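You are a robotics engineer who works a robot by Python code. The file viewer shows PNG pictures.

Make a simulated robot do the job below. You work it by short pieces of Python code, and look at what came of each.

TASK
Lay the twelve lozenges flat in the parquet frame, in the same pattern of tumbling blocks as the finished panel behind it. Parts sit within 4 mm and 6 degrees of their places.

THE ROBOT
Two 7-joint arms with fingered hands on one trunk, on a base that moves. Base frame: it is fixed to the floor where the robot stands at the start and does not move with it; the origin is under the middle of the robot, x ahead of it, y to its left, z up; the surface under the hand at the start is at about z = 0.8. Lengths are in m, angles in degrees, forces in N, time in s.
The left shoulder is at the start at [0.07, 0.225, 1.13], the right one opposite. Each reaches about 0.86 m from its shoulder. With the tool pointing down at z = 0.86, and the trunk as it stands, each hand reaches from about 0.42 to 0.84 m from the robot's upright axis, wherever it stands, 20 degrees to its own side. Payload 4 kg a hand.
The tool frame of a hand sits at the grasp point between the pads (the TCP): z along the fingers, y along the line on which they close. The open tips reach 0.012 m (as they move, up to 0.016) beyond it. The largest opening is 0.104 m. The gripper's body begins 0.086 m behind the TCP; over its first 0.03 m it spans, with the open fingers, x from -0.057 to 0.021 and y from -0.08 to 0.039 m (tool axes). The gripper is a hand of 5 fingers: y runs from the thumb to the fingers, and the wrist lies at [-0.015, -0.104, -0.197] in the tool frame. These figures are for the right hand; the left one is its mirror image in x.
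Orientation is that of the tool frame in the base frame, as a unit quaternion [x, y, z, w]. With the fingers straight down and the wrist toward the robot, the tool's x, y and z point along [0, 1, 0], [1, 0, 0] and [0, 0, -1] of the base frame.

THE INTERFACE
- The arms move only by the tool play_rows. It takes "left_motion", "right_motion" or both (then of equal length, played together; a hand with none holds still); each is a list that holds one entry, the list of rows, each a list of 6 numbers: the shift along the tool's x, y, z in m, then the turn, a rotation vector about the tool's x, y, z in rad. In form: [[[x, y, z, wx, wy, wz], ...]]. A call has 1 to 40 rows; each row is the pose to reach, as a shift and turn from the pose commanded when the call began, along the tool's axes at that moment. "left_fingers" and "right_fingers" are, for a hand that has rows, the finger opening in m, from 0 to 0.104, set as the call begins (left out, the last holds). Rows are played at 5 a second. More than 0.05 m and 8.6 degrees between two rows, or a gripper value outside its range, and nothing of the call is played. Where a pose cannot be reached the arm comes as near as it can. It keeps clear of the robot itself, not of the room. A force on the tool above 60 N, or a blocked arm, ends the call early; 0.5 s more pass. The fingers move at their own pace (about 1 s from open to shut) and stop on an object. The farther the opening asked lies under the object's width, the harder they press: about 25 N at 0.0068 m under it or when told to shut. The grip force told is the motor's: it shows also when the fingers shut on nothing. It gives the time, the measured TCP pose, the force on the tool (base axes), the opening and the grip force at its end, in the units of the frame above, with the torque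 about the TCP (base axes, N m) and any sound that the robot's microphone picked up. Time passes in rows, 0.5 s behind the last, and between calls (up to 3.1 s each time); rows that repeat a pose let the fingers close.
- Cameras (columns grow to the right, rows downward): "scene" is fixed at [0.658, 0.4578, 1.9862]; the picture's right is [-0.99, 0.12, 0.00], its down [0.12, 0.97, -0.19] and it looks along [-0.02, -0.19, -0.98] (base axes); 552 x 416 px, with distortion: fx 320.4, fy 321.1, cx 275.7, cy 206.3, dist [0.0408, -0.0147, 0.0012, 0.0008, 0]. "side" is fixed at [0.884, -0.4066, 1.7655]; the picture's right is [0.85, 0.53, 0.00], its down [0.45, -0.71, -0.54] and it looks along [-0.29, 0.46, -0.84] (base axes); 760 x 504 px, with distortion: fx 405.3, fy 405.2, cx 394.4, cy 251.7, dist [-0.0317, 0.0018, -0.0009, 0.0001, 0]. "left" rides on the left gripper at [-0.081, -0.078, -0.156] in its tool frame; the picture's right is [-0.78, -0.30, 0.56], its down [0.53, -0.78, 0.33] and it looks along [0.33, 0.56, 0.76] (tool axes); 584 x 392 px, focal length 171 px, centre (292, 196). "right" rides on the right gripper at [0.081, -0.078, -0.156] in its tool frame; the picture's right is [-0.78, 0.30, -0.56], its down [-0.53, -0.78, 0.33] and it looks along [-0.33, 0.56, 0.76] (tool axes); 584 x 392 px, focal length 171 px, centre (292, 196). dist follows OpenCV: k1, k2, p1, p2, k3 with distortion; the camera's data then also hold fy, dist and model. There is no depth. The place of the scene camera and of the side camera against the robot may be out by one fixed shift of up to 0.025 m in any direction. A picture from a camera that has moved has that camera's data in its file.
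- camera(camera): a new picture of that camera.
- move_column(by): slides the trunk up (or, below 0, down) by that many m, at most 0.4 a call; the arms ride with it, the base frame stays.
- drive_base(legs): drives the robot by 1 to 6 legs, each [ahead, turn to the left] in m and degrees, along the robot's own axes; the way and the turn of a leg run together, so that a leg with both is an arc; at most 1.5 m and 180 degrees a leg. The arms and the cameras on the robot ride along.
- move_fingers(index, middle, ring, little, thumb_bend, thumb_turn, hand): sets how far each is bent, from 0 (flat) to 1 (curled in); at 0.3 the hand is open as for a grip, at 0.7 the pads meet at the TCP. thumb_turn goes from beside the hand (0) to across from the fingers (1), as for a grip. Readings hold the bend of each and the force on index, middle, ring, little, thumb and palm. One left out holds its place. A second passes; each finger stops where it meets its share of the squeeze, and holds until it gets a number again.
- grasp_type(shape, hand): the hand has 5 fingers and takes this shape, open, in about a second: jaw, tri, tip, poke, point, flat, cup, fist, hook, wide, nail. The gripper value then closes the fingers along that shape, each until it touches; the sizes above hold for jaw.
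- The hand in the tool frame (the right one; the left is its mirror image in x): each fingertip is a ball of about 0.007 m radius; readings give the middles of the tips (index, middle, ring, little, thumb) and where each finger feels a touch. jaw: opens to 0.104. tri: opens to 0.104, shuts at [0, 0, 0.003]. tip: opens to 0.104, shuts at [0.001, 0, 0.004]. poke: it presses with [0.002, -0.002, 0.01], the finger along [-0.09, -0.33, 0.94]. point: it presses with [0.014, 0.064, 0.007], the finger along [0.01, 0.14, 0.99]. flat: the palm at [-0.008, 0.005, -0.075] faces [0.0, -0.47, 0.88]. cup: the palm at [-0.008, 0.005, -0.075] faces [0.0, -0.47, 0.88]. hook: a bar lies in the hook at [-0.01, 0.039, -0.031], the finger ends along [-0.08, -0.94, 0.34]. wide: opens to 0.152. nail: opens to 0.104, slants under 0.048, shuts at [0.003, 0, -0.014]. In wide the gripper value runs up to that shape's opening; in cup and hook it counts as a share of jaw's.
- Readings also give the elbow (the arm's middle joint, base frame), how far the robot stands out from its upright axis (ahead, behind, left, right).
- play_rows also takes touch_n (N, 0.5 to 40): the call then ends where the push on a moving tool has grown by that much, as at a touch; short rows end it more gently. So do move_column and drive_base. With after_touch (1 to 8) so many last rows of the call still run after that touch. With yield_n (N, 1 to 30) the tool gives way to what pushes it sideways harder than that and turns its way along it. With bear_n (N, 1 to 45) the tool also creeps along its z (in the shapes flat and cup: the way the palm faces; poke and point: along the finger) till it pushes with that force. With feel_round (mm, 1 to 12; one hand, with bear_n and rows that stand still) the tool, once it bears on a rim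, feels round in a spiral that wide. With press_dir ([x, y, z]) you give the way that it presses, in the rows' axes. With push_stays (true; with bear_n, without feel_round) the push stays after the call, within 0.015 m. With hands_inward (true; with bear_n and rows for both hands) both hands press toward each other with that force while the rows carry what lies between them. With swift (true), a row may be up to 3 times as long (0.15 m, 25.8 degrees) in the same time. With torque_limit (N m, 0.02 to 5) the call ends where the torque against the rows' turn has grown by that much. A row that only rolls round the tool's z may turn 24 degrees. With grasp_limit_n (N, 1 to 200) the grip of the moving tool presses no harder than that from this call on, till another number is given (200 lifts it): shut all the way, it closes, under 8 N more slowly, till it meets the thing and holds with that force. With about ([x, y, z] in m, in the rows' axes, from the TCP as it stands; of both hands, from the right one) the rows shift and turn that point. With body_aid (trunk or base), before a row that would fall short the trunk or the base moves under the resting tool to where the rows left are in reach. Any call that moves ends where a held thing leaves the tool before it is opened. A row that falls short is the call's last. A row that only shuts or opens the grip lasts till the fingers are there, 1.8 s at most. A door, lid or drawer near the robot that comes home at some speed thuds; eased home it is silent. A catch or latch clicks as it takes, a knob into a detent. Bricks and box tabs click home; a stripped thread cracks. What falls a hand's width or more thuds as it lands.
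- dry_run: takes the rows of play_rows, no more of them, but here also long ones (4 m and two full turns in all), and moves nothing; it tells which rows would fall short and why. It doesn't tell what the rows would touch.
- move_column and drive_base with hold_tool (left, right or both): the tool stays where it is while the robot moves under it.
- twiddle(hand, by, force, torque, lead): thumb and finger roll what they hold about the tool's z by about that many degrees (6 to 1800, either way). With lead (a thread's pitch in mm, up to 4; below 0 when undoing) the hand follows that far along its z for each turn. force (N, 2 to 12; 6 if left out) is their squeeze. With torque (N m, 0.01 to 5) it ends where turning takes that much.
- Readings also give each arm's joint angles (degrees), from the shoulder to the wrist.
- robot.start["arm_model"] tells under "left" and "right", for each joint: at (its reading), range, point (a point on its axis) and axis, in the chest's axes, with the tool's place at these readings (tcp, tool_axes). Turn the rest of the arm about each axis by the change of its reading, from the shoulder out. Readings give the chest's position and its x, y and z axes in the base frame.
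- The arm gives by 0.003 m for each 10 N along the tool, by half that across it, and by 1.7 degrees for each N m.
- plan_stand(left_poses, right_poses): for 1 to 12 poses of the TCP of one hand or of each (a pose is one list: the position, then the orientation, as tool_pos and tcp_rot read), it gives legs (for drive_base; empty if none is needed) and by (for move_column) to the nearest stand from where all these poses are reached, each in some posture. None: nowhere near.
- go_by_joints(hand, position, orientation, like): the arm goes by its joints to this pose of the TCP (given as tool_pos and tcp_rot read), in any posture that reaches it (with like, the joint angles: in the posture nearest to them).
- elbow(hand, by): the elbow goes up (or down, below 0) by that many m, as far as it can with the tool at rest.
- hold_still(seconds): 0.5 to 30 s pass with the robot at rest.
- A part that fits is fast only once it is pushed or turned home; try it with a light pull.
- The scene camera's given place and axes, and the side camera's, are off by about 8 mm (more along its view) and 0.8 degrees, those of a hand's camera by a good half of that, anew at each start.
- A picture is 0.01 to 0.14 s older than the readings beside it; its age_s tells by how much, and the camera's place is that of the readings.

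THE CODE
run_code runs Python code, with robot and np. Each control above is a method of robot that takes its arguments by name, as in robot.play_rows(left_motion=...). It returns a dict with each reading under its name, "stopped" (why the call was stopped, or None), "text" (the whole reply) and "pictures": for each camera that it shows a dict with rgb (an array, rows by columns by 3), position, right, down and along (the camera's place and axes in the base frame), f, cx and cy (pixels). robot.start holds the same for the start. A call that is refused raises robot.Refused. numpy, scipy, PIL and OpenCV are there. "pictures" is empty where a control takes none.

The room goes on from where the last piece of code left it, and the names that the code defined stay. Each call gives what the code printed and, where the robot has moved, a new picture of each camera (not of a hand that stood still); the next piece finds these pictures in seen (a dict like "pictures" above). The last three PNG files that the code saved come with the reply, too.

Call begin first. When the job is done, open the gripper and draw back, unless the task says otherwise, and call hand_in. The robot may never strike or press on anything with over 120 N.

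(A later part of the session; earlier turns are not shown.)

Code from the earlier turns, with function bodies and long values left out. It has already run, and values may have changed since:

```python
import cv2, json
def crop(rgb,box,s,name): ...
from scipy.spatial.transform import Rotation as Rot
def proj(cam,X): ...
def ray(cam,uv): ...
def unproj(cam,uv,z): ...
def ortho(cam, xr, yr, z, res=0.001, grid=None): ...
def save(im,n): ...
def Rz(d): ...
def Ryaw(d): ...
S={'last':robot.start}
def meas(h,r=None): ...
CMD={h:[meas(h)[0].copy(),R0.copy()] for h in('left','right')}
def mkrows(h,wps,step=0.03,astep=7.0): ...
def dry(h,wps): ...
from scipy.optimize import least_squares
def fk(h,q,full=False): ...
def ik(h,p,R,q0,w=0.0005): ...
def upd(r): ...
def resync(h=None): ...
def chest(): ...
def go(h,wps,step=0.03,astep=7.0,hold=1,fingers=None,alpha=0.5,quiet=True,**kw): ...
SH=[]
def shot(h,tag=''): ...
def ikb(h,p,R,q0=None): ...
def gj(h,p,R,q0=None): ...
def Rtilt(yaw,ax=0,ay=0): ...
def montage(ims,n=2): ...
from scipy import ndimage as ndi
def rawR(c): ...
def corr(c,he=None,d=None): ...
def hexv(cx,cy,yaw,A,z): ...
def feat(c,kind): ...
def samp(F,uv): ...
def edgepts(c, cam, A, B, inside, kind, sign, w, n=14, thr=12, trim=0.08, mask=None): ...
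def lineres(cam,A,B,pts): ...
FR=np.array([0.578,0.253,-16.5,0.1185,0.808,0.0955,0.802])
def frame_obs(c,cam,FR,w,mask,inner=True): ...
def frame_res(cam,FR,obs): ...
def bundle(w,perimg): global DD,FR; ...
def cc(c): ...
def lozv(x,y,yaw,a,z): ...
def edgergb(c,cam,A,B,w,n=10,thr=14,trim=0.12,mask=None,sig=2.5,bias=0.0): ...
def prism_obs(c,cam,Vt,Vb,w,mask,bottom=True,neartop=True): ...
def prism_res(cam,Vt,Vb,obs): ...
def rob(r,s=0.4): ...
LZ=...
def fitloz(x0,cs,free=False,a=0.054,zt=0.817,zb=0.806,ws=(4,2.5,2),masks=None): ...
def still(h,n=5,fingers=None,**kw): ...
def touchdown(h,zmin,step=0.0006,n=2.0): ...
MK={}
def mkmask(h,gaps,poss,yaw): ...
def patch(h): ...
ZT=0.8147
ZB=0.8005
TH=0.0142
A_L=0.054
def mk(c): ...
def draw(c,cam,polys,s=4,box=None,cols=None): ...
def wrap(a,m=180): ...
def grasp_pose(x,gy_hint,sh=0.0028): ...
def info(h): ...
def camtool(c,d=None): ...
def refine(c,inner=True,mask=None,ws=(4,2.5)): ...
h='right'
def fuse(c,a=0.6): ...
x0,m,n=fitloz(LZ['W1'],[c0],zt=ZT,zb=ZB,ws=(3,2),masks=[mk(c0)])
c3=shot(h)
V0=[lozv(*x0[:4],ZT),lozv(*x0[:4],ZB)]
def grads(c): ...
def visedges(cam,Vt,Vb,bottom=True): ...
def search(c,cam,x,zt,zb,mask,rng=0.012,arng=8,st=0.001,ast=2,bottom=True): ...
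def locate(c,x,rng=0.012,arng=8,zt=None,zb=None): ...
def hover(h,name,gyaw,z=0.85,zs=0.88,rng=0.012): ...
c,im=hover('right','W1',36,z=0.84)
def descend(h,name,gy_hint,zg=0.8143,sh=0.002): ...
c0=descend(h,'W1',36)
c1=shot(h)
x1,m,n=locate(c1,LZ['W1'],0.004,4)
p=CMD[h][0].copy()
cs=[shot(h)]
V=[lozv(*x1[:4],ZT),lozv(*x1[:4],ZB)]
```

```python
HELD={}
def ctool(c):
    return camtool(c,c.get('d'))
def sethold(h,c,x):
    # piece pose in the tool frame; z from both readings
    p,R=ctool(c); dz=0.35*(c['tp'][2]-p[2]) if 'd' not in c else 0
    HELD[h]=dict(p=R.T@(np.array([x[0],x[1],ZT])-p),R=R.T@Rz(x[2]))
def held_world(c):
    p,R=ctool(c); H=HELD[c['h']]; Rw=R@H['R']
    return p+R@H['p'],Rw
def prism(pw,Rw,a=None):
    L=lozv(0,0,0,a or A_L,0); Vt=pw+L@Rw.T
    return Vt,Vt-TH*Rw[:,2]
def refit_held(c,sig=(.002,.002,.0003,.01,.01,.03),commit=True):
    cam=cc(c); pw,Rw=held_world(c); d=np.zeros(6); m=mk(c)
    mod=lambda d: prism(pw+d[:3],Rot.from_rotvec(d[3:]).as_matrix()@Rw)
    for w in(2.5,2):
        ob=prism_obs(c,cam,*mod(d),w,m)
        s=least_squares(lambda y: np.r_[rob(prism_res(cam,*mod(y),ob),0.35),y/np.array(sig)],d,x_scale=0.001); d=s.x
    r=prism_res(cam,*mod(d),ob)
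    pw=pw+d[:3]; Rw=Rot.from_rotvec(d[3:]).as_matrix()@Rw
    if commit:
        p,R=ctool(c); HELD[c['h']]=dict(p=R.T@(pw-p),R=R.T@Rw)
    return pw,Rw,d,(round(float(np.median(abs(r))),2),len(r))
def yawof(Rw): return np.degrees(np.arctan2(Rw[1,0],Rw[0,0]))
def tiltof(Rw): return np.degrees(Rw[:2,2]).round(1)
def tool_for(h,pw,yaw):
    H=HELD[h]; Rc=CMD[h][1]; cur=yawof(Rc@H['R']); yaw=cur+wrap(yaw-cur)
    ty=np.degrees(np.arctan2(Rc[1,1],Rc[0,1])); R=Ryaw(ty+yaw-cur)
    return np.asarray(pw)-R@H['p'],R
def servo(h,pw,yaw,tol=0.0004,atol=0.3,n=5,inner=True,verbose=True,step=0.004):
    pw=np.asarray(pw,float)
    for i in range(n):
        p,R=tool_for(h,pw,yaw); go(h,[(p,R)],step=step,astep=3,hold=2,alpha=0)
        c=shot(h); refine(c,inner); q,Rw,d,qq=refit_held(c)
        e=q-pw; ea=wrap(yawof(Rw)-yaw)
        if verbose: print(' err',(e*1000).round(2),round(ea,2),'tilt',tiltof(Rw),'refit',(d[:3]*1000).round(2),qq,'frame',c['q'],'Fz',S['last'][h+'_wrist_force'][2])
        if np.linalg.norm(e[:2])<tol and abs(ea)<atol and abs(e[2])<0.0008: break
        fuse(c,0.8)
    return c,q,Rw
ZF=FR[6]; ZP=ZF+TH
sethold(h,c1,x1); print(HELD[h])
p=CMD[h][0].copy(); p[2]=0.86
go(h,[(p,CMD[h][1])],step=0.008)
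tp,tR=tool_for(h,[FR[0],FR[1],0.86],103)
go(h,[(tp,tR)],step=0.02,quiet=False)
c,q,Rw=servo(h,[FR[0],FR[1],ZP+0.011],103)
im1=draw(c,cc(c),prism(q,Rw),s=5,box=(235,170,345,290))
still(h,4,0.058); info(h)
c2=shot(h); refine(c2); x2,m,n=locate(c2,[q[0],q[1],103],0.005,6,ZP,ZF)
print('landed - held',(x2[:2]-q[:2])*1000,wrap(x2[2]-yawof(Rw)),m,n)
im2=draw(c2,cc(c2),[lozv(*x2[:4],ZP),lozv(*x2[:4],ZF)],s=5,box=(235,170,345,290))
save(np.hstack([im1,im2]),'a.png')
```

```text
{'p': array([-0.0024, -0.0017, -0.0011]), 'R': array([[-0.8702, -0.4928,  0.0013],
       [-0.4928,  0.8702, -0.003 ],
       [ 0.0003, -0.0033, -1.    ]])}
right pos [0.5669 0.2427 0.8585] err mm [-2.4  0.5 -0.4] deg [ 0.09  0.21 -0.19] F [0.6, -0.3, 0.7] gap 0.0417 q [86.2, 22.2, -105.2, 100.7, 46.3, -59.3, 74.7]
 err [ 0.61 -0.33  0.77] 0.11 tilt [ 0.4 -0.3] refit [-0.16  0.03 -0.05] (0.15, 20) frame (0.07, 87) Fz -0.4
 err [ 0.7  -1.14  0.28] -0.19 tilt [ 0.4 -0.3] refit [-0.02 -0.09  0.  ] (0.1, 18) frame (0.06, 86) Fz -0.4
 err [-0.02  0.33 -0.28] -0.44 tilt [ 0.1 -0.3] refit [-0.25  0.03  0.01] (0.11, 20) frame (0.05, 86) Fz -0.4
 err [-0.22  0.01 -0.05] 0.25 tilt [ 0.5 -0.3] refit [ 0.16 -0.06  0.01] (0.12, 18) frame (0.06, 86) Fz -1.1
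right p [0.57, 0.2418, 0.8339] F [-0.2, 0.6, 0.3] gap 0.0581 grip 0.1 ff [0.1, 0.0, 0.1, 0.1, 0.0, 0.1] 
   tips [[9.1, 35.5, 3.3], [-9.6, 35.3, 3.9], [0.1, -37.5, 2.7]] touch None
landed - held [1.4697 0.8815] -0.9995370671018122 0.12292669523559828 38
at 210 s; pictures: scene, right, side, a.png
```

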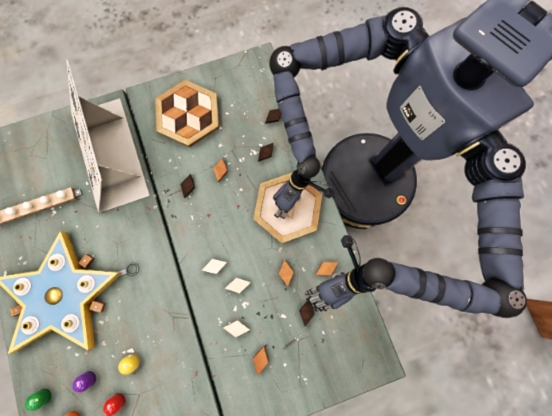

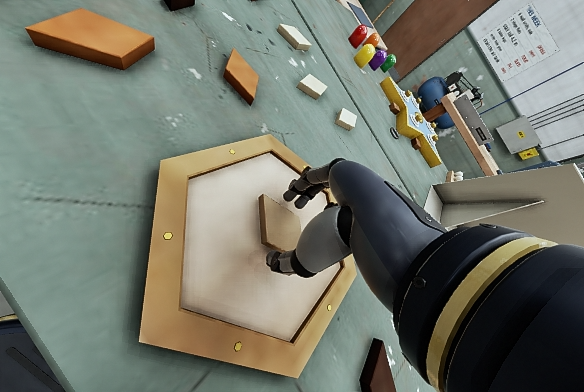

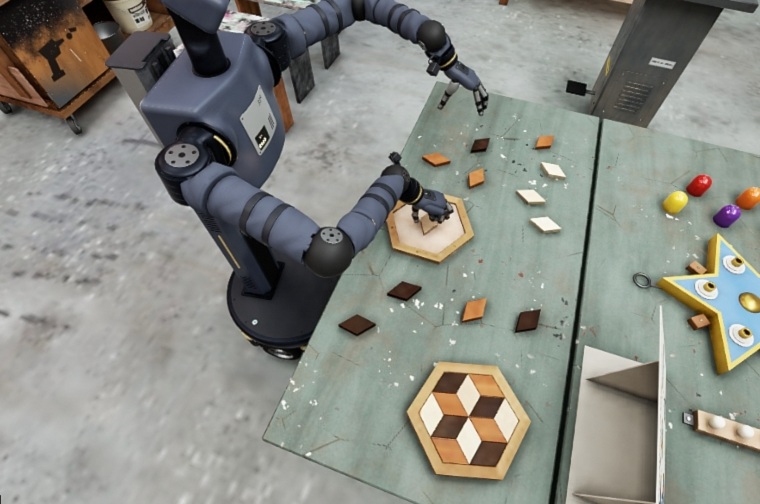

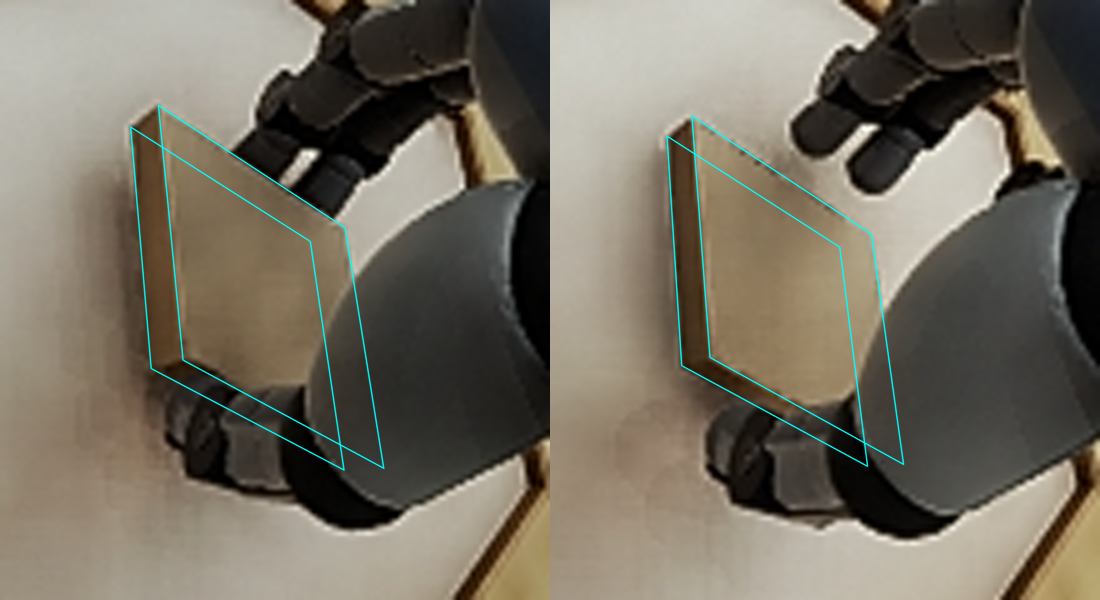

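```python
edgergb.__defaults__=(20,12,0.07,None,2.5,0.0)
def regrasp(h,x,gy_hint,dz=-0.0004,sh=0.002,force=6,oy=0.0):
    xy,gy=grasp_pose(x,gy_hint,sh); xy=xy+oy*np.array([np.cos(np.radians(gy)),np.sin(np.radians(gy))])
    tgt=np.r_[xy,ZP+dz]
    for i in range(3):
        go(h,[(tgt,Ryaw(gy))],step=0.004,hold=2,alpha=0,fingers=0.062)
        c=shot(h); p,R=refine(c); e=p-tgt
        if np.abs(e).max()<0.0005: break
        fuse(c,0.8)
    still(h,8,0.0,grasp_limit_n=force); info(h)
    c=shot(h); refine(c); x1,m,n=locate(c,x,0.004,4,ZP,ZF)
    p,R=ctool(c); HELD[h]=dict(p=R.T@(np.array([x1[0],x1[1],ZP])-p),R=R.T@Rz(x1[2]))
    print('e',(e*1000).round(1),'moved by closing',((x1[:2]-x[:2])*1000).round(2),round(x1[2]-x[2],2),'held',HELD[h]['p']*1000,m,n)
def landed(h,q,Rw):
    c2=shot(h); refine(c2); x2,m,n=locate(c2,[q[0],q[1],yawof(Rw)],0.005,6,ZP,ZF)
    R=CMD[h][1]
    print('LANDED - held (tool xy)',((R.T@np.r_[x2[:2]-q[:2],0])[:2]*1000).round(2),round(wrap(x2[2]-yawof(Rw)),2),round(m,2),n)
    return x2
for mode in('A','B','C'):
    print('----',mode)
    regrasp(h,x2,43)
    c,q,Rw=servo(h,[FR[0],FR[1],ZP+0.011],103,n=1)
    if mode=='A':
        still(h,4,0.050)
    if mode=='B':
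        still(h,6,0.0,grasp_limit_n=1.5); info(h)
        c=shot(h); refine(c); q2,Rw2,d,qq=refit_held(c); print('loosen',(q2-q)*1000,tiltof(Rw2),wrap(yawof(Rw2)-yawof(Rw)))
        still(h,4,0.050)
    if mode=='C':
        b=S['last'][h+'_bend']; upd(robot.move_fingers(hand=h,thumb_bend=b[4]-0.06))
    info(h); x2=landed(h,q,Rw)
```

```text
---- A
right p [0.569, 0.2424, 0.8238] F [0.5, -1.2, 0.4] gap 0.0416 grip 5.8 ff [2.8, 3.1, 0.0, 0.0, 5.9, 0.0] 
   tips [[8.6, 26.2, 4.2], [-8.4, 25.2, 3.2], [-0.2, -32.1, 3.5]] touch [[0.0077, 0.0213, 0.0043], [-0.0091, 0.021, 0.0037], None, None, [-0.0004, -0.026, 0.003]]
e [-0.4  0.1 -0.2] moved by closing [-1.29 -1.43] -0.32 held [-2.6974 -1.7851 -0.8761] 0.10150623257747542 51
 err [-0.15  0.72 -0.18] -0.39 tilt [0.2 0. ] refit [0.28 0.   0.05] (0.13, 45) frame (0.05, 86) Fz -0.6
right p [0.5676, 0.2422, 0.8328] F [0.0, -0.8, 0.6] gap 0.0498 grip 0.2 ff [0.1, 0.1, 0.0, 0.1, 0.0, 0.1] 
   tips [[7.9, 31.6, 3.9], [-9.1, 32.1, 4.2], [0.7, -34.6, 3.1]] touch None
LANDED - held (tool xy) [-2.32  0.96] 0.87 0.11 60
---- B
right p [0.5706, 0.241, 0.8235] F [0.1, -0.2, 0.5] gap 0.0418 grip 5.6 ff [2.6, 3.3, 0.0, 0.1, 5.9, 0.0] 
   tips [[9.0, 27.6, 3.8], [-9.1, 27.1, 3.6], [1.2, -31.0, 3.0]] touch [[0.0089, 0.0221, 0.0037], [-0.0089, 0.0225, 0.0044], None, None, [0.0012, -0.0253, 0.0021]]
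e [ 0.4  0.1 -0.2] moved by closing [-0.48  0.8 ] 0.11 held [-0.9557 -0.1786 -0.6883] 0.13408349555966645 56
 err [0.53 0.26 0.22] 0.49 tilt [0.5 0.4] refit [ 0.19 -0.11 -0.09] (0.13, 51) frame (0.06, 87) Fz -0.2
right p [0.5697, 0.2407, 0.8346] F [-1.0, -0.2, 0.0] gap 0.0425 grip 1.6 ff [1.0, 1.4, 0.1, 0.0, 2.4, 0.0] 
   tips [[9.0, 27.6, 3.8], [-9.3, 27.0, 5.4], [1.0, -32.1, 2.9]] touch [[0.0092, 0.0205, 0.0043], [-0.0091, 0.0212, 0.0053], None, None, [0.001, -0.0259, 0.0029]]
loosen [-0.5723 -0.2806  0.0206] [1.1 0.4] -1.2421735372771252
right p [0.5698, 0.2406, 0.8348] F [0.9, -0.3, -0.4] gap 0.0498 grip 0.0 ff [0.0, 0.0, 0.0, 0.1, 0.1, 0.0] 
   tips [[8.5, 32.2, 3.9], [-9.4, 31.9, 3.9], [-0.4, -32.5, 3.4]] touch None
LANDED - held (tool xy) [-0.7   0.17] -2.23 0.09 67
---- C
right p [0.57, 0.2406, 0.823] F [1.0, -0.3, 0.6] gap 0.0423 grip 5.7 ff [3.1, 2.7, 0.0, 0.0, 5.9, 0.0] 
   tips [[9.5, 25.8, 4.0], [-8.2, 27.4, 4.3], [-0.5, -31.7, 3.2]] touch [[0.0085, 0.0205, 0.0047], [-0.0079, 0.0205, 0.0038], None, None, [0.0006, -0.0251, 0.0037]]
e [-0.1  0.2  0.2] moved by closing [1.09 4.65] 0.88 held [ 0.5867  3.8797 -0.2144] 0.1907581403746476 48
 err [ 0.4  -1.67 -0.35] -0.9 tilt [ 0.5 -0.2] refit [-0.52 -0.11 -0.06] (0.12, 41) frame (0.04, 102) Fz -1.0
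right p [0.5681, 0.2347, 0.8339] F [0.1, -0.4, -0.1] gap 0.0507 grip 0.1 ff [0.0, 0.1, 0.1, 0.0, 0.1, 0.0] 
   tips [[9.5, 25.8, 4.0], [-8.3, 25.9, 4.0], [0.1, -39.1, 2.9]] touch None
LANDED - held (tool xy) [-2.06 -2.12] -1.63 0.19 54
at 231 s; pictures: scene, right, side
```

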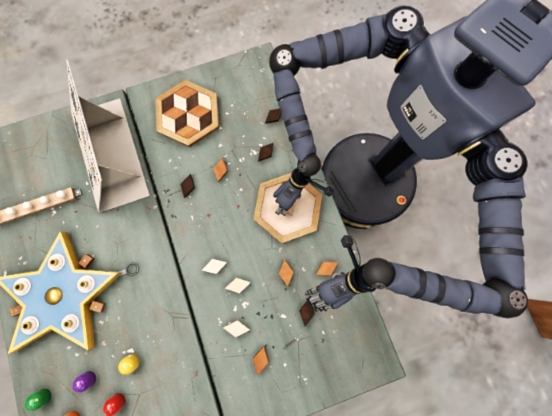

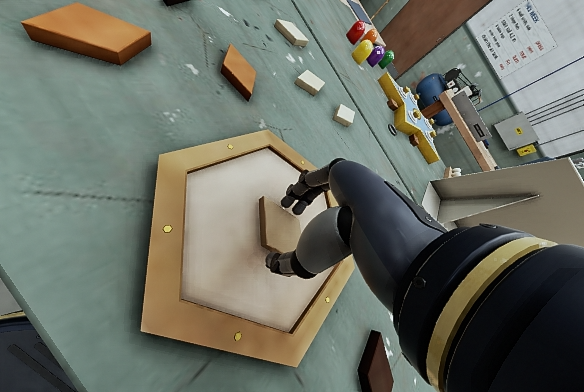

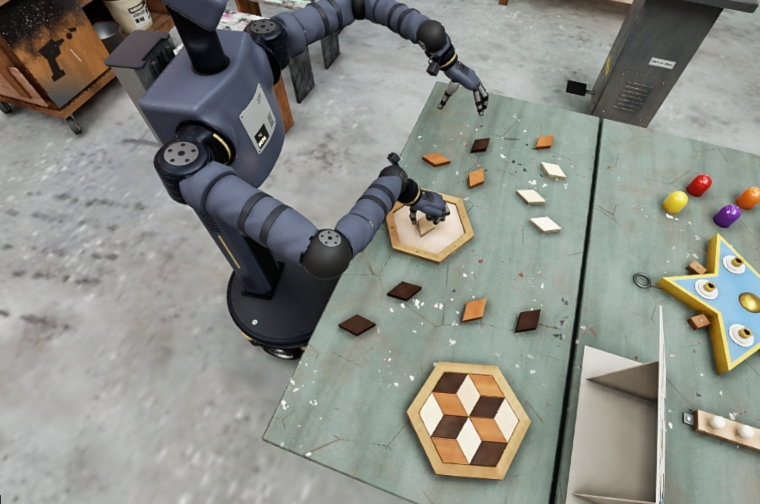

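```python
def look(h,x,z=0.865,gy=None):
    gy=np.degrees(np.arctan2(CMD[h][1][1,1],CMD[h][1][0,1])) if gy is None else gy
    p=CMD[h][0].copy(); p[2]=z
    go(h,[(p,CMD[h][1])],step=0.01,hold=1,alpha=0)
    c=shot(h); refine(c); fuse(c); x2,m,n=locate(c,x,0.006,6,ZP,ZF); print('piece',x2[:3],round(m,2),n)
    return c,x2
still(h,3,0.062)
c,x2=look(h,x2)
xy,gy=grasp_pose(x2,43,0.0)
go(h,[(np.r_[xy,ZP+0.02],Ryaw(gy))],fingers=0.02,step=0.01,hold=3,alpha=0)
r=go(h,[(np.r_[xy,ZP+0.008],Ryaw(gy))],step=0.0006,hold=0,touch_n=2.5); info(h)
p,R=CMD[h]
r=still(h,4,bear_n=3); info(h); resync(h)
p,R=CMD[h]; p0=p.copy()
r=go(h,[(p+np.array([0.004,0.003,0]),Rz(4)@R)],step=0.001,astep=1,hold=2,bear_n=3); info(h)
print('moved',meas(h)[0]-p0)
im1=draw(shot(h),cc(c),[],s=5,box=(235,170,345,290))
p=CMD[h][0].copy(); p[2]+=0.02; go(h,[(p,CMD[h][1])],step=0.005,alpha=0); still(h,4,0.062)
c,x3=look(h,x2+np.r_[0.002,0.0015,2,0,0,0]); print((x3-x2)[:3]*[1000,1000,1])
save(np.hstack([im1,draw(c,cc(c),[lozv(*x3[:4],ZP)],s=5,box=(215,170,325,290))]),'a.png')
```

```text
piece [  0.5683   0.23   100.6325] 0.18 68
STOPPED: stopped in row 15 (right hand): the force on the tool changed by as much as was asked; the commanded pose now lies on the row's line, as far along as the tool got
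right p [0.57, 0.2301, 0.8362] F [-0.1, 0.5, 1.3] gap 0.0211 grip 0.1 ff [0.0, 0.0, 0.0, 0.1, 1.6, 0.0] 
   tips [[9.2, 17.3, 3.6], [-8.8, 16.9, 2.8], [-0.5, -18.0, 3.1]] touch [None, None, None, None, [0.0045, -0.0203, 0.0119]]
right p [0.5701, 0.2299, 0.8363] F [0.7, 1.6, 2.4] gap 0.0211 grip 0.0 ff [0.1, 0.0, 0.1, 0.1, 2.3, 0.0] 
   tips [[9.2, 17.3, 3.6], [-8.8, 16.9, 2.8], [-0.5, -18.0, 3.1]] touch [None, None, None, None, [0.0045, -0.0215, 0.0121]]
right p [0.573, 0.2314, 0.8369] F [-0.6, -0.4, 3.0] gap 0.0223 grip 0.0 ff [0.0, 0.0, 0.0, 0.1, 1.9, 0.0] 
   tips [[9.2, 17.3, 3.6], [-8.8, 16.9, 2.8], [0.7, -18.4, 2.9]] touch [None, None, None, None, [0.0033, -0.023, 0.0119]]
moved [0.0029 0.0015 0.0006]
piece [  0.5685   0.2304 101.1885] 0.08 68
[0.2323 0.3753 0.556 ]
at 244 s; pictures: scene, right, side, a.png
```

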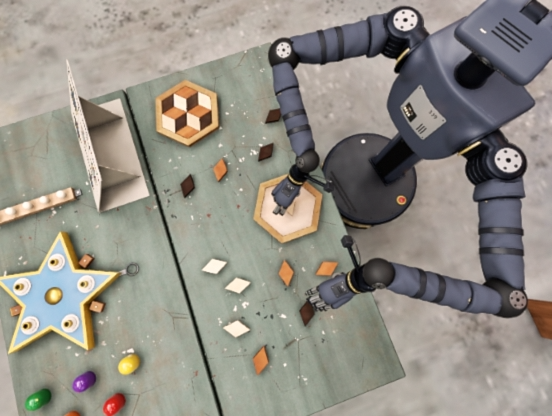

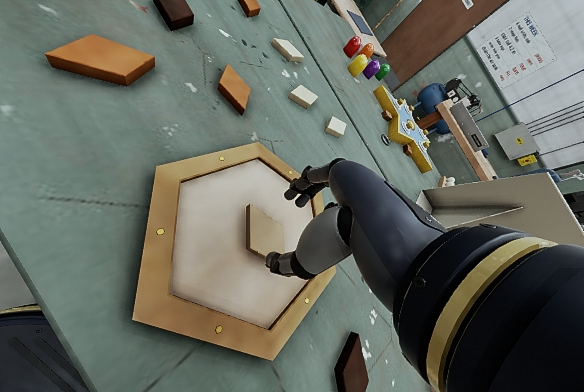

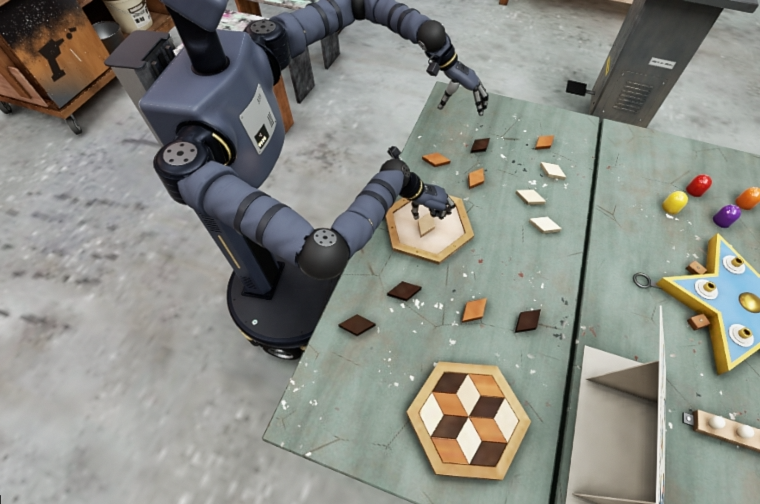

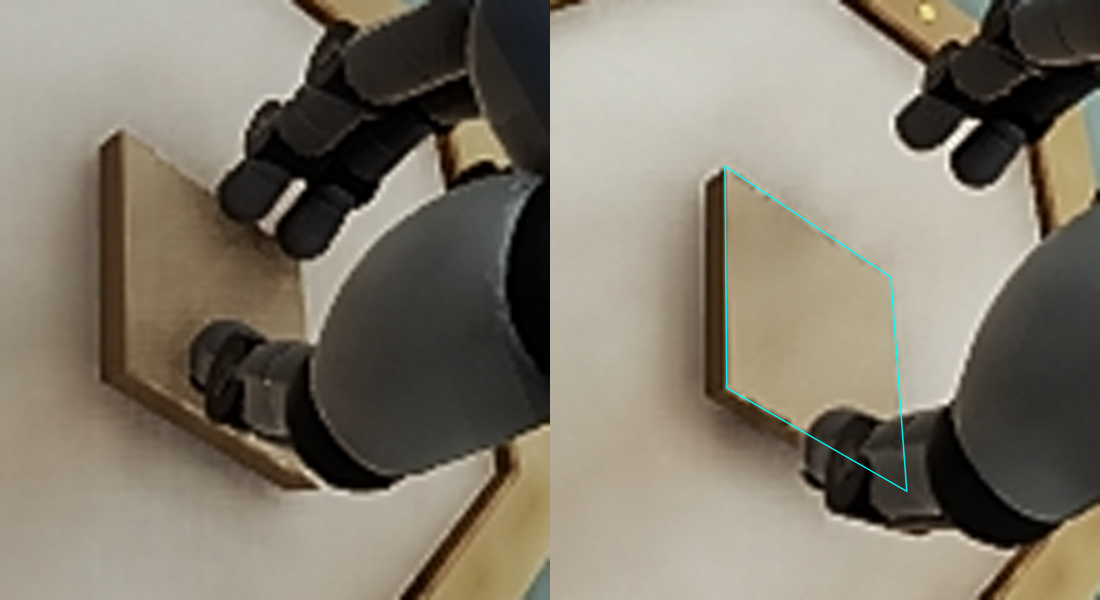

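```python
W_L=A_L*np.sqrt(3)/2
def uv2(a): return np.array([np.cos(np.radians(a)),np.sin(np.radians(a))])
def cell(n,r=None):
    k=int(n[1])
    if n[0]=='O': th=FR[2]+30+60*k; return np.r_[FR[:2]+(r or 0.0825)*uv2(th),th+90]
    th=FR[2]+60*k; return np.r_[FR[:2]+(r or 0.0477)*uv2(th),th]
def mkheld(c):
    m=MK[c['h'],0.047].copy().astype(np.uint8); cam=cc(c); p,R=ctool(c)
    for i in(0,1):
        u=proj(cam,p+R@(c['tips'][i]+[0,-0.004,-0.003])); cv2.circle(m,(int(u[0]),int(u[1])),12,0,-1)
    return m>0
def refit_held(c,sig=(.001,.001,.0002,.006,.006,.008),commit=True,ws=(2,1.5)):
    cam=cc(c); pw,Rw=held_world(c); d=np.zeros(6); m=mkheld(c)
    mod=lambda d: prism(pw+d[:3],Rot.from_rotvec(d[3:]).as_matrix()@Rw)
    for w in ws:
        ob=prism_obs(c,cam,*mod(d),w,m)
        s=least_squares(lambda y: np.r_[rob(prism_res(cam,*mod(y),ob),0.4)*0.6,y/np.array(sig)],d,x_scale=0.001); d=s.x
    r=prism_res(cam,*mod(d),ob)
    pw=pw+d[:3]; Rw=Rot.from_rotvec(d[3:]).as_matrix()@Rw
    if commit:
        p,R=ctool(c); HELD[c['h']]=dict(p=R.T@(pw-p),R=R.T@Rw)
    return pw,Rw,d,(round(float(np.median(abs(r))),2),[(t,k,len(p)) for t,k,p in ob])
YOFF={'right':0.0015,'left':0.0}
def close_on(h,x,ztop,force=6,fr=False):
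    still(h,8,0.0,grasp_limit_n=force); info(h)
    c=shot(h)
    if fr: refine(c)
    p,R=ctool(c); T=c['tips']
    hp=R.T@(np.array([x[0],x[1],ztop])-p); y0=hp[1]; hp[1]=(T[:2,1].mean()+T[4,1])/2+YOFF[h]
    if not fr: hp[2]+=0.35*(c['tp'][2]-p[2])
    ty=np.degrees(np.arctan2(R[1,1],R[0,1])); yw=ty+min((60,120),key=lambda a:abs(wrap(ty+a-x[2])))
    HELD[h]=dict(p=hp,R=R.T@Rz(yw))
    q,Rw,d,qq=refit_held(c,sig=(.002,.002,.00005,.002,.002,.02),ws=(3,2,1.5))
    print('held',HELD[h]['p']*1000,'before y',round(y0*1000,1),'refit',(R.T@d[:3]*1000).round(2),np.degrees(d[5]).round(2),qq)
    return draw(c,cc(c),prism(q,Rw),s=4,box=BOX[h])
BOX={'right':(225,165,345,295),'left':(239,165,359,295)}
def regrasp(h,x,gy_hint,dz=0.0,sh=0.002,force=6):
    xy,gy=grasp_pose(x,gy_hint,sh); tgt=np.r_[xy,ZP+dz]
    go(h,[(tgt+[0,0,0.02],Ryaw(gy))],step=0.01,hold=1,alpha=0,fingers=0.062)
    for i in range(3):
        go(h,[(tgt,Ryaw(gy))],step=0.004,hold=2,alpha=0)
        c=shot(h); p,R=refine(c); e=p-tgt
        if np.abs(e).max()<0.0006: break
        fuse(c,0.8)
    return close_on(h,x,ZP,force,True)
im1=regrasp(h,x3,43)
p=CMD[h][0].copy(); p[2]+=0.014; go(h,[(p,CMD[h][1])],step=0.004,alpha=0)
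T=cell('O0',0.0815)
c,q,Rw=servo(h,[T[0],T[1],ZP+0.012],T[2],step=0.012,tol=0.0006,atol=0.5)
save(np.hstack([im1,draw(c,cc(c),list(prism(q,Rw))+[hexv(*FR[:3],FR[5],FR[6])],s=4,box=BOX[h])]),'a.png')
```

```text
right p [0.5672, 0.2319, 0.8242] F [0.5, 0.0, 0.7] gap 0.0425 grip 6.5 ff [3.1, 2.8, 0.0, 0.1, 5.7, 0.0] 
   tips [[8.9, 28.2, 3.9], [-7.6, 28.5, 3.9], [0.7, -30.4, 2.9]] touch [[0.009, 0.0234, 0.0039], [-0.0083, 0.0231, 0.0037], None, None, [-0.0001, -0.0239, 0.0029]]
held [-1.8589 -0.1328  0.0352] before y -0.8 refit [-0.1  -0.61  0.  ] -0.4 (0.12, [(0, 0, 20), (1, 0, 20), (0, 1, 3), (1, 1, 2), (0, 2, 5), (0, 3, 20)])
 err [0.96 1.23 0.05] 0.25 tilt [ 0.3 -0.3] refit [-0.26 -0.18 -0.01] (0.13, [(0, 0, 20), (1, 0, 16), (0, 1, 3), (0, 2, 3), (0, 3, 20)]) frame (0.05, 58) Fz -0.7
 err [-0.15  0.46 -0.13] 0.22 tilt [ 0.3 -0.2] refit [ 0.01  0.04 -0.  ] (0.13, [(0, 0, 20), (1, 0, 18), (0, 1, 3), (0, 2, 3), (0, 3, 20)]) frame (0.06, 58) Fz 0.0
at 253 s; pictures: scene, right, side, a.png
```

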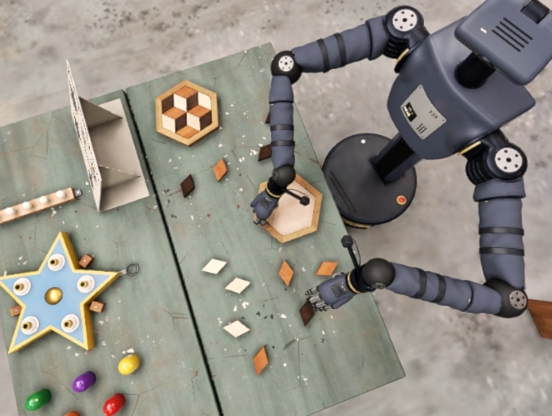

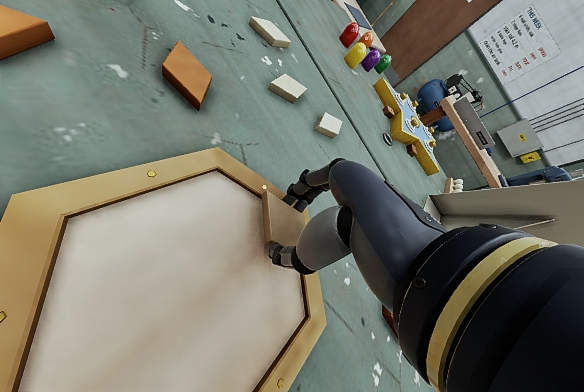

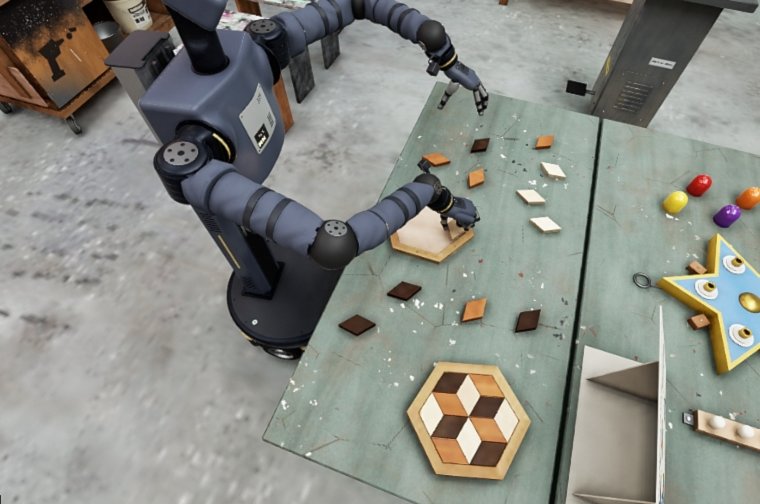

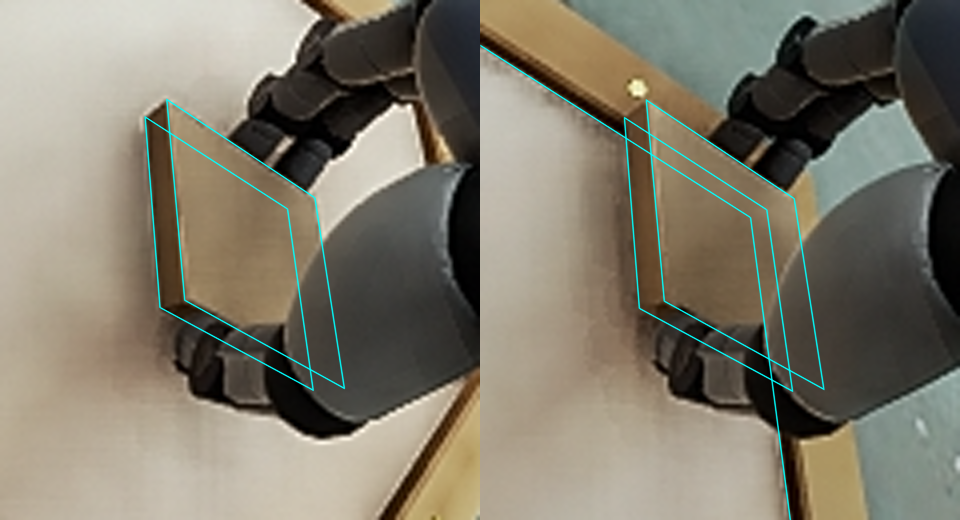

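```python
def state(h,T=None,inner=True):
    c=shot(h); refine(c,inner); q,Rw,d,qq=refit_held(c)
    s='piece %s yaw %.2f height %.2f tilt %s refit %s res %s frame %s'%(q[:2],yawof(Rw),(q[2]-ZP)*1000,tiltof(Rw),(d[:3]*1000).round(2),qq[0],c['q'])
    if T is not None: s+=' | off %s %.2f'%(((q[:2]-T[:2])*1000).round(2),wrap(yawof(Rw)-T[2]))
    print(s); return c,q,Rw
def lower(h,dz,step=0.0005,n=2.0):
    p,R=CMD[h]; p=p.copy(); p[2]-=dz
    r=go(h,[(p,R)],step=step,hold=1,touch_n=n,alpha=0); 
    if r.get('stopped'): CMD[h]=[np.r_[p[:2],r[h+'_tool_pos'][2]],R]
    info(h); return r
def upd(r):
    S['last']=r
    if r.get('stopped'): print('STOPPED:',r['stopped'][:90])
    return r
r=lower(h,0.012)
c,q,Rw=state(h,cell('O0',0.083))
save(draw(c,cc(c),list(prism(q,Rw))+[hexv(*FR[:3],FR[5],FR[6])],s=6,box=BOX[h]),'a.png')
```

```text
STOPPED: stopped in row 18 (right hand): the force on the tool changed by as much as was asked; the
right p [0.6483, 0.2594, 0.8278] F [0.1, -0.3, 1.6] gap 0.043 grip 6.5 ff [3.5, 3.7, 0.1, 0.0, 6.2, 0.0] 
   tips [[9.4, 26.6, 4.1], [-8.9, 27.1, 4.2], [0.7, -30.4, 2.9]] touch [[0.0085, 0.023, 0.0041], [-0.0095, 0.0232, 0.0058], None, None, [-0.0002, -0.0252, 0.0032]]
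piece [0.649  0.2567] yaw 103.02 height 4.86 tilt [ 0.4 -0.2] refit [ 0.1  -0.21 -0.01] res 0.11 frame (0.06, 56) | off [-1.49 -1.17] 0.02
at 257 s; pictures: scene, right, side, a.png
```

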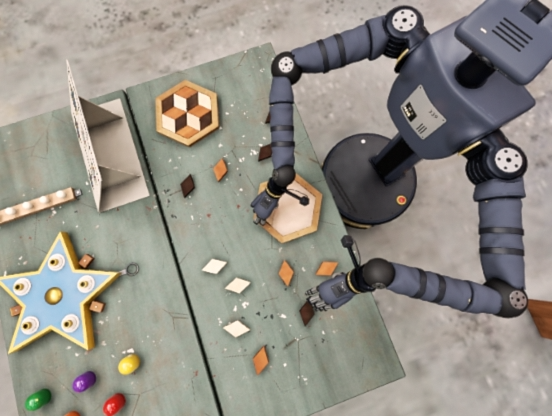

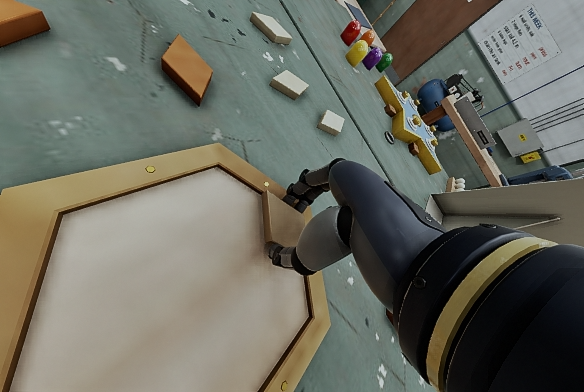

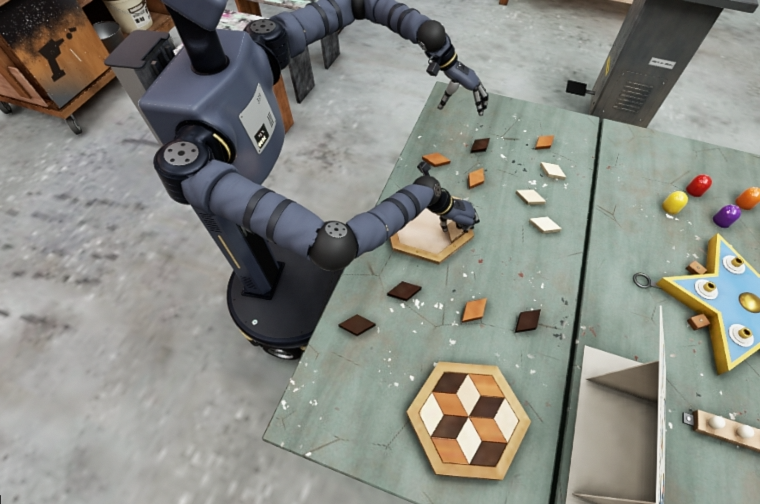

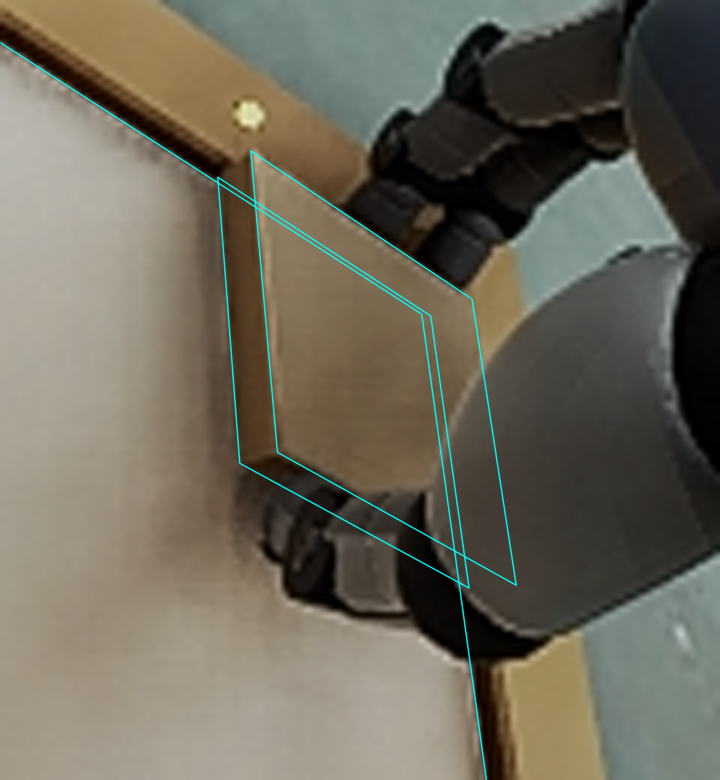

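```python
def shift(h,d,dyaw=0,step=0.0006,hold=2,**kw):
    p,R=CMD[h]; return go(h,[(p+np.array(d),Rz(dyaw)@R)],step=step,astep=0.5 if abs(dyaw)<5 else 5,hold=hold,alpha=0,**kw)
shift(h,[0.0016,0.0012,0.0004]); info(h)
c,q,Rw=state(h,cell('O0',0.083))
still(h,4,0.056); info(h)
shift(h,[0,0,0.01],step=0.004); still(h,3,0.062)
c,x=look(h,cell('O0',0.083)); T=cell('O0',0.083); print((x[:2]-T[:2])*1000,x[2]-T[2])
save(draw(c,cc(c),[lozv(*x[:4],ZP),lozv(*x[:4],ZF),hexv(*FR[:3],FR[5],FR[6])],s=7,box=(215,175,325,285)),'a.png')
```

```text
right p [0.6506, 0.26, 0.828] F [0.3, -0.3, -0.1] gap 0.043 grip 6.0 ff [3.2, 3.1, 0.0, 0.0, 6.1, 0.1] 
   tips [[9.4, 26.6, 4.1], [-8.9, 27.1, 4.2], [0.7, -30.4, 2.9]] touch [[0.0089, 0.0217, 0.0046], [-0.0085, 0.0212, 0.0041], None, None, [-0.0001, -0.0254, 0.0027]]
piece [0.6506 0.2586] yaw 102.94 height 5.12 tilt [ 0.7 -0.2] refit [-0.04  0.13 -0.02] res 0.16 frame (0.06, 56) | off [0.02 0.73] -0.06
right p [0.6506, 0.2599, 0.8281] F [-0.6, 0.2, 1.1] gap 0.0565 grip 0.0 ff [0.0, 0.3, 0.0, 0.0, 0.0, 0.0] 
   tips [[9.4, 34.1, 3.4], [-8.2, 36.3, 3.6], [-0.5, -36.1, 2.6]] touch None
piece [  0.6499   0.2583 103.1789] 0.13 73
[-0.6678  0.4492] 0.17911876490616407
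at 263 s; pictures: scene, right, side, a.png
```

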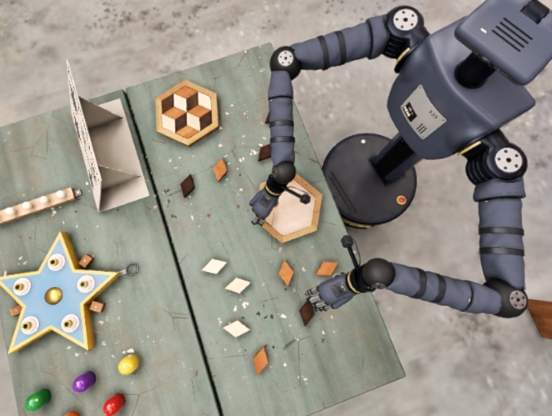

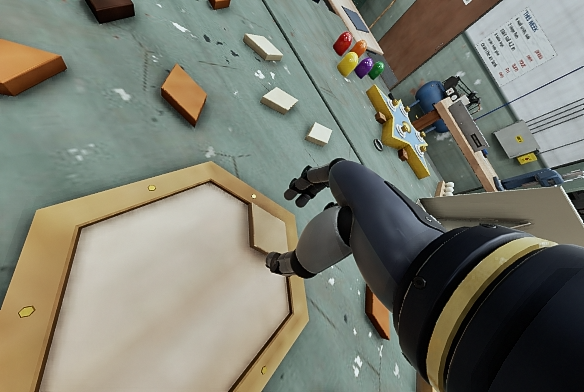

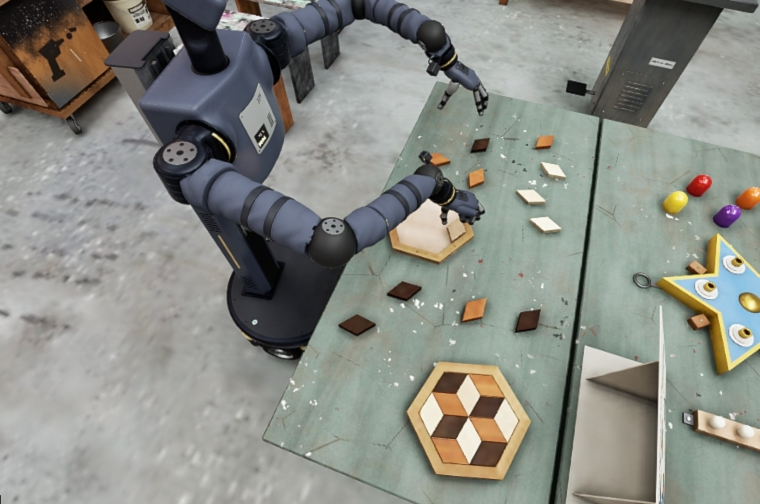

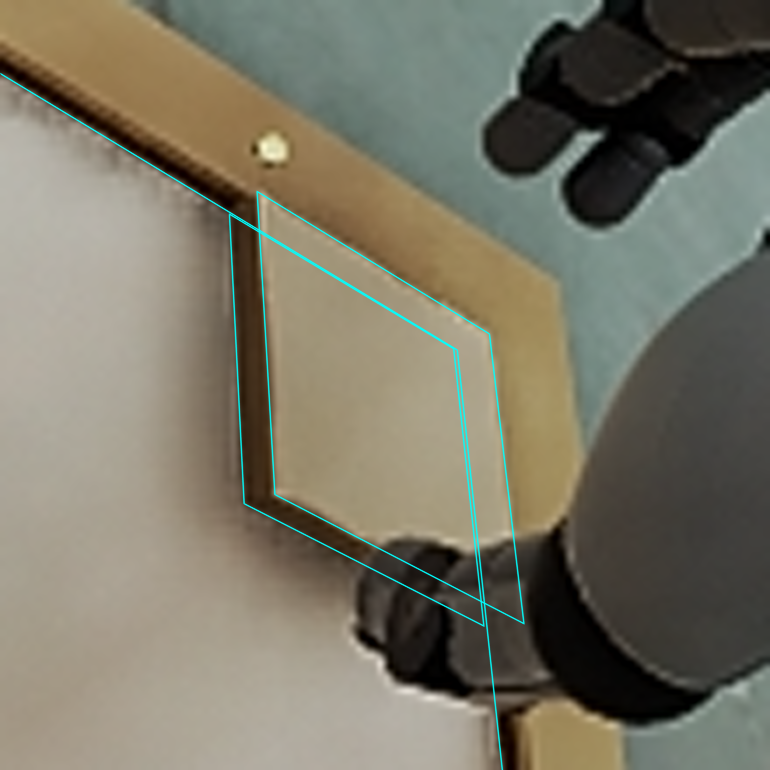

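```python
PL={'O0':x[:3].copy()}
def prism_mask(cam,Vt,Vb,dil=5):
    m=np.zeros((392,584),np.uint8)
    P3=np.vstack([Vt,Vb])
    if np.all((P3-cam['position'])@cam['along']>0.02):
        cv2.fillConvexPoly(m,cv2.convexHull(np.clip(proj(cam,P3),-3000,3000).astype(np.int32)),1)
    return cv2.dilate(m,np.ones((2*dil+1,2*dil+1),np.uint8))>0
HOLD={'right':False,'left':False}
def refine(c,inner=True,mask=None,ws=(4,2.5),extra=()):
    d=np.zeros(6); mask=(mk(c) if mask is None else mask).copy(); c.pop('d',None); cam=cc(c)
    if HOLD[c['h']]: mask|=prism_mask(cam,*prism(*held_world(c)))
    mi=mask.copy()
    for x in list(PL.values())+list(extra): mi|=prism_mask(cam,lozv(*x[:3],A_L+0.002,ZP),lozv(*x[:3],A_L+0.002,ZF),4)
    for w in ws:
        cm=corr(c,d=d)
        ob=[o for o in frame_obs(c,cm,FR,w,mask,False)]+([o for o in frame_obs(c,cm,FR,w,mi,True) if o[0]==1] if inner else [])
        if not ob: break
        f=lambda y: np.r_[rob(frame_res(corr(c,d=y),FR,ob),0.3),y/np.array([.0005]*3+[.0015]*3)]
        s=least_squares(f,d,x_scale=0.001); d=s.x
    c['d']=d; r=frame_res(corr(c,d=d),FR,ob); c['q']=(round(float(np.median(abs(r))),2),len(r))
    return camtool(c,d)
def tyaw(h): R=CMD[h][1]; return np.degrees(np.arctan2(R[1,1],R[0,1]))
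def pick(h,name,gy_hint,zg=0.8143,rng=0.008):
    xy,gy=grasp_pose(LZ[name],gy_hint)
    r=dry(h,[(np.r_[CMD[h][0][:2],0.88],CMD[h][1]),(np.r_[xy,0.88],Ryaw(gy)),(np.r_[xy,zg],Ryaw(gy))])
    if 'every row' not in r['text']: print(r['text']); raise RuntimeError('reach')
    c,im0=hover(h,name,gy,z=0.845,rng=rng)
    descend(h,name,gy,zg)
    for i in range(2):
        c=SH[-1]; z=0.65*camtool(c)[0][2]+0.35*c['tp'][2]
        if abs(z-zg)<0.0008: break
        shift(h,[0,0,0.8*(zg-z)]); c=shot(h); print('z',camtool(c)[0][2],c['tp'][2])
    im1=close_on(h,LZ[name],ZT); HOLD[h]=True
    shift(h,[0,0,0.006],step=0.002,hold=1); r=shift(h,[0,0,0.04],step=0.008,hold=1); info(h)
    c=shot(h); q,Rw,d,qq=refit_held(c); print('lifted refit',(d[:3]*1000).round(2),tiltof(Rw),qq[0])
    return np.hstack([im0,im1,draw(c,cc(c),prism(q,Rw),s=4,box=BOX[h])])
save(pick('right','D1',-25),'a.png')
```

```text
right pos [ 0.5766 -0.1306  0.8454] err mm [-1.3 -0.2  0.4] deg [-0.19 -0.12  0.18] F [-0.8, -0.5, -0.3] gap 0.0612 q [81.9, 70.6, -110.2, 132.5, 34.8, -89.1, 119.6]
D1 was [ 0.5779 -0.1304 34.7   ] now [ 0.5777 -0.1304 34.2784] 0.08 73
at [ 0.5785 -0.1298  0.8151] [ 0.5798 -0.1305  0.8159] want [ 0.5784 -0.1285] 0.8143
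z 0.814458251831824 0.8146
right p [0.5788, -0.1304, 0.8147] F [0.5, 0.8, -0.6] gap 0.0414 grip 6.0 ff [3.1, 3.2, 0.1, 0.0, 6.3, 0.1] 
   tips [[8.5, 27.1, 3.8], [-8.9, 27.3, 3.8], [0.0, -30.9, 2.8]] touch [[0.0091, 0.0227, 0.004], [-0.0097, 0.0217, 0.0038], None, None, [0.0, -0.0246, 0.0026]]
held [-1.4041 -0.6794 -0.0921] before y -0.8 refit [-1.16 -0.33 -0.  ] 0.59 (0.12, [(0, 0, 20), (1, 0, 20), (0, 1, 3), (1, 1, 2), (0, 2, 5), (0, 3, 16)])
right p [0.5785, -0.1288, 0.8602] F [0.2, 1.1, -0.8] gap 0.0411 grip 6.1 ff [3.1, 3.2, 0.0, 0.0, 6.4, 0.0] 
   tips [[8.5, 27.1, 3.8], [-8.9, 27.3, 3.8], [0.0, -30.9, 2.8]] touch [[0.0094, 0.022, 0.0041], [-0.009, 0.0219, 0.0043], None, None, [-0.0003, -0.0248, 0.0018]]
lifted refit [-0.16 -0.07  0.01] [ 0.5 -0.7] 0.14
at 276 s; pictures: scene, right, side, a.png
```

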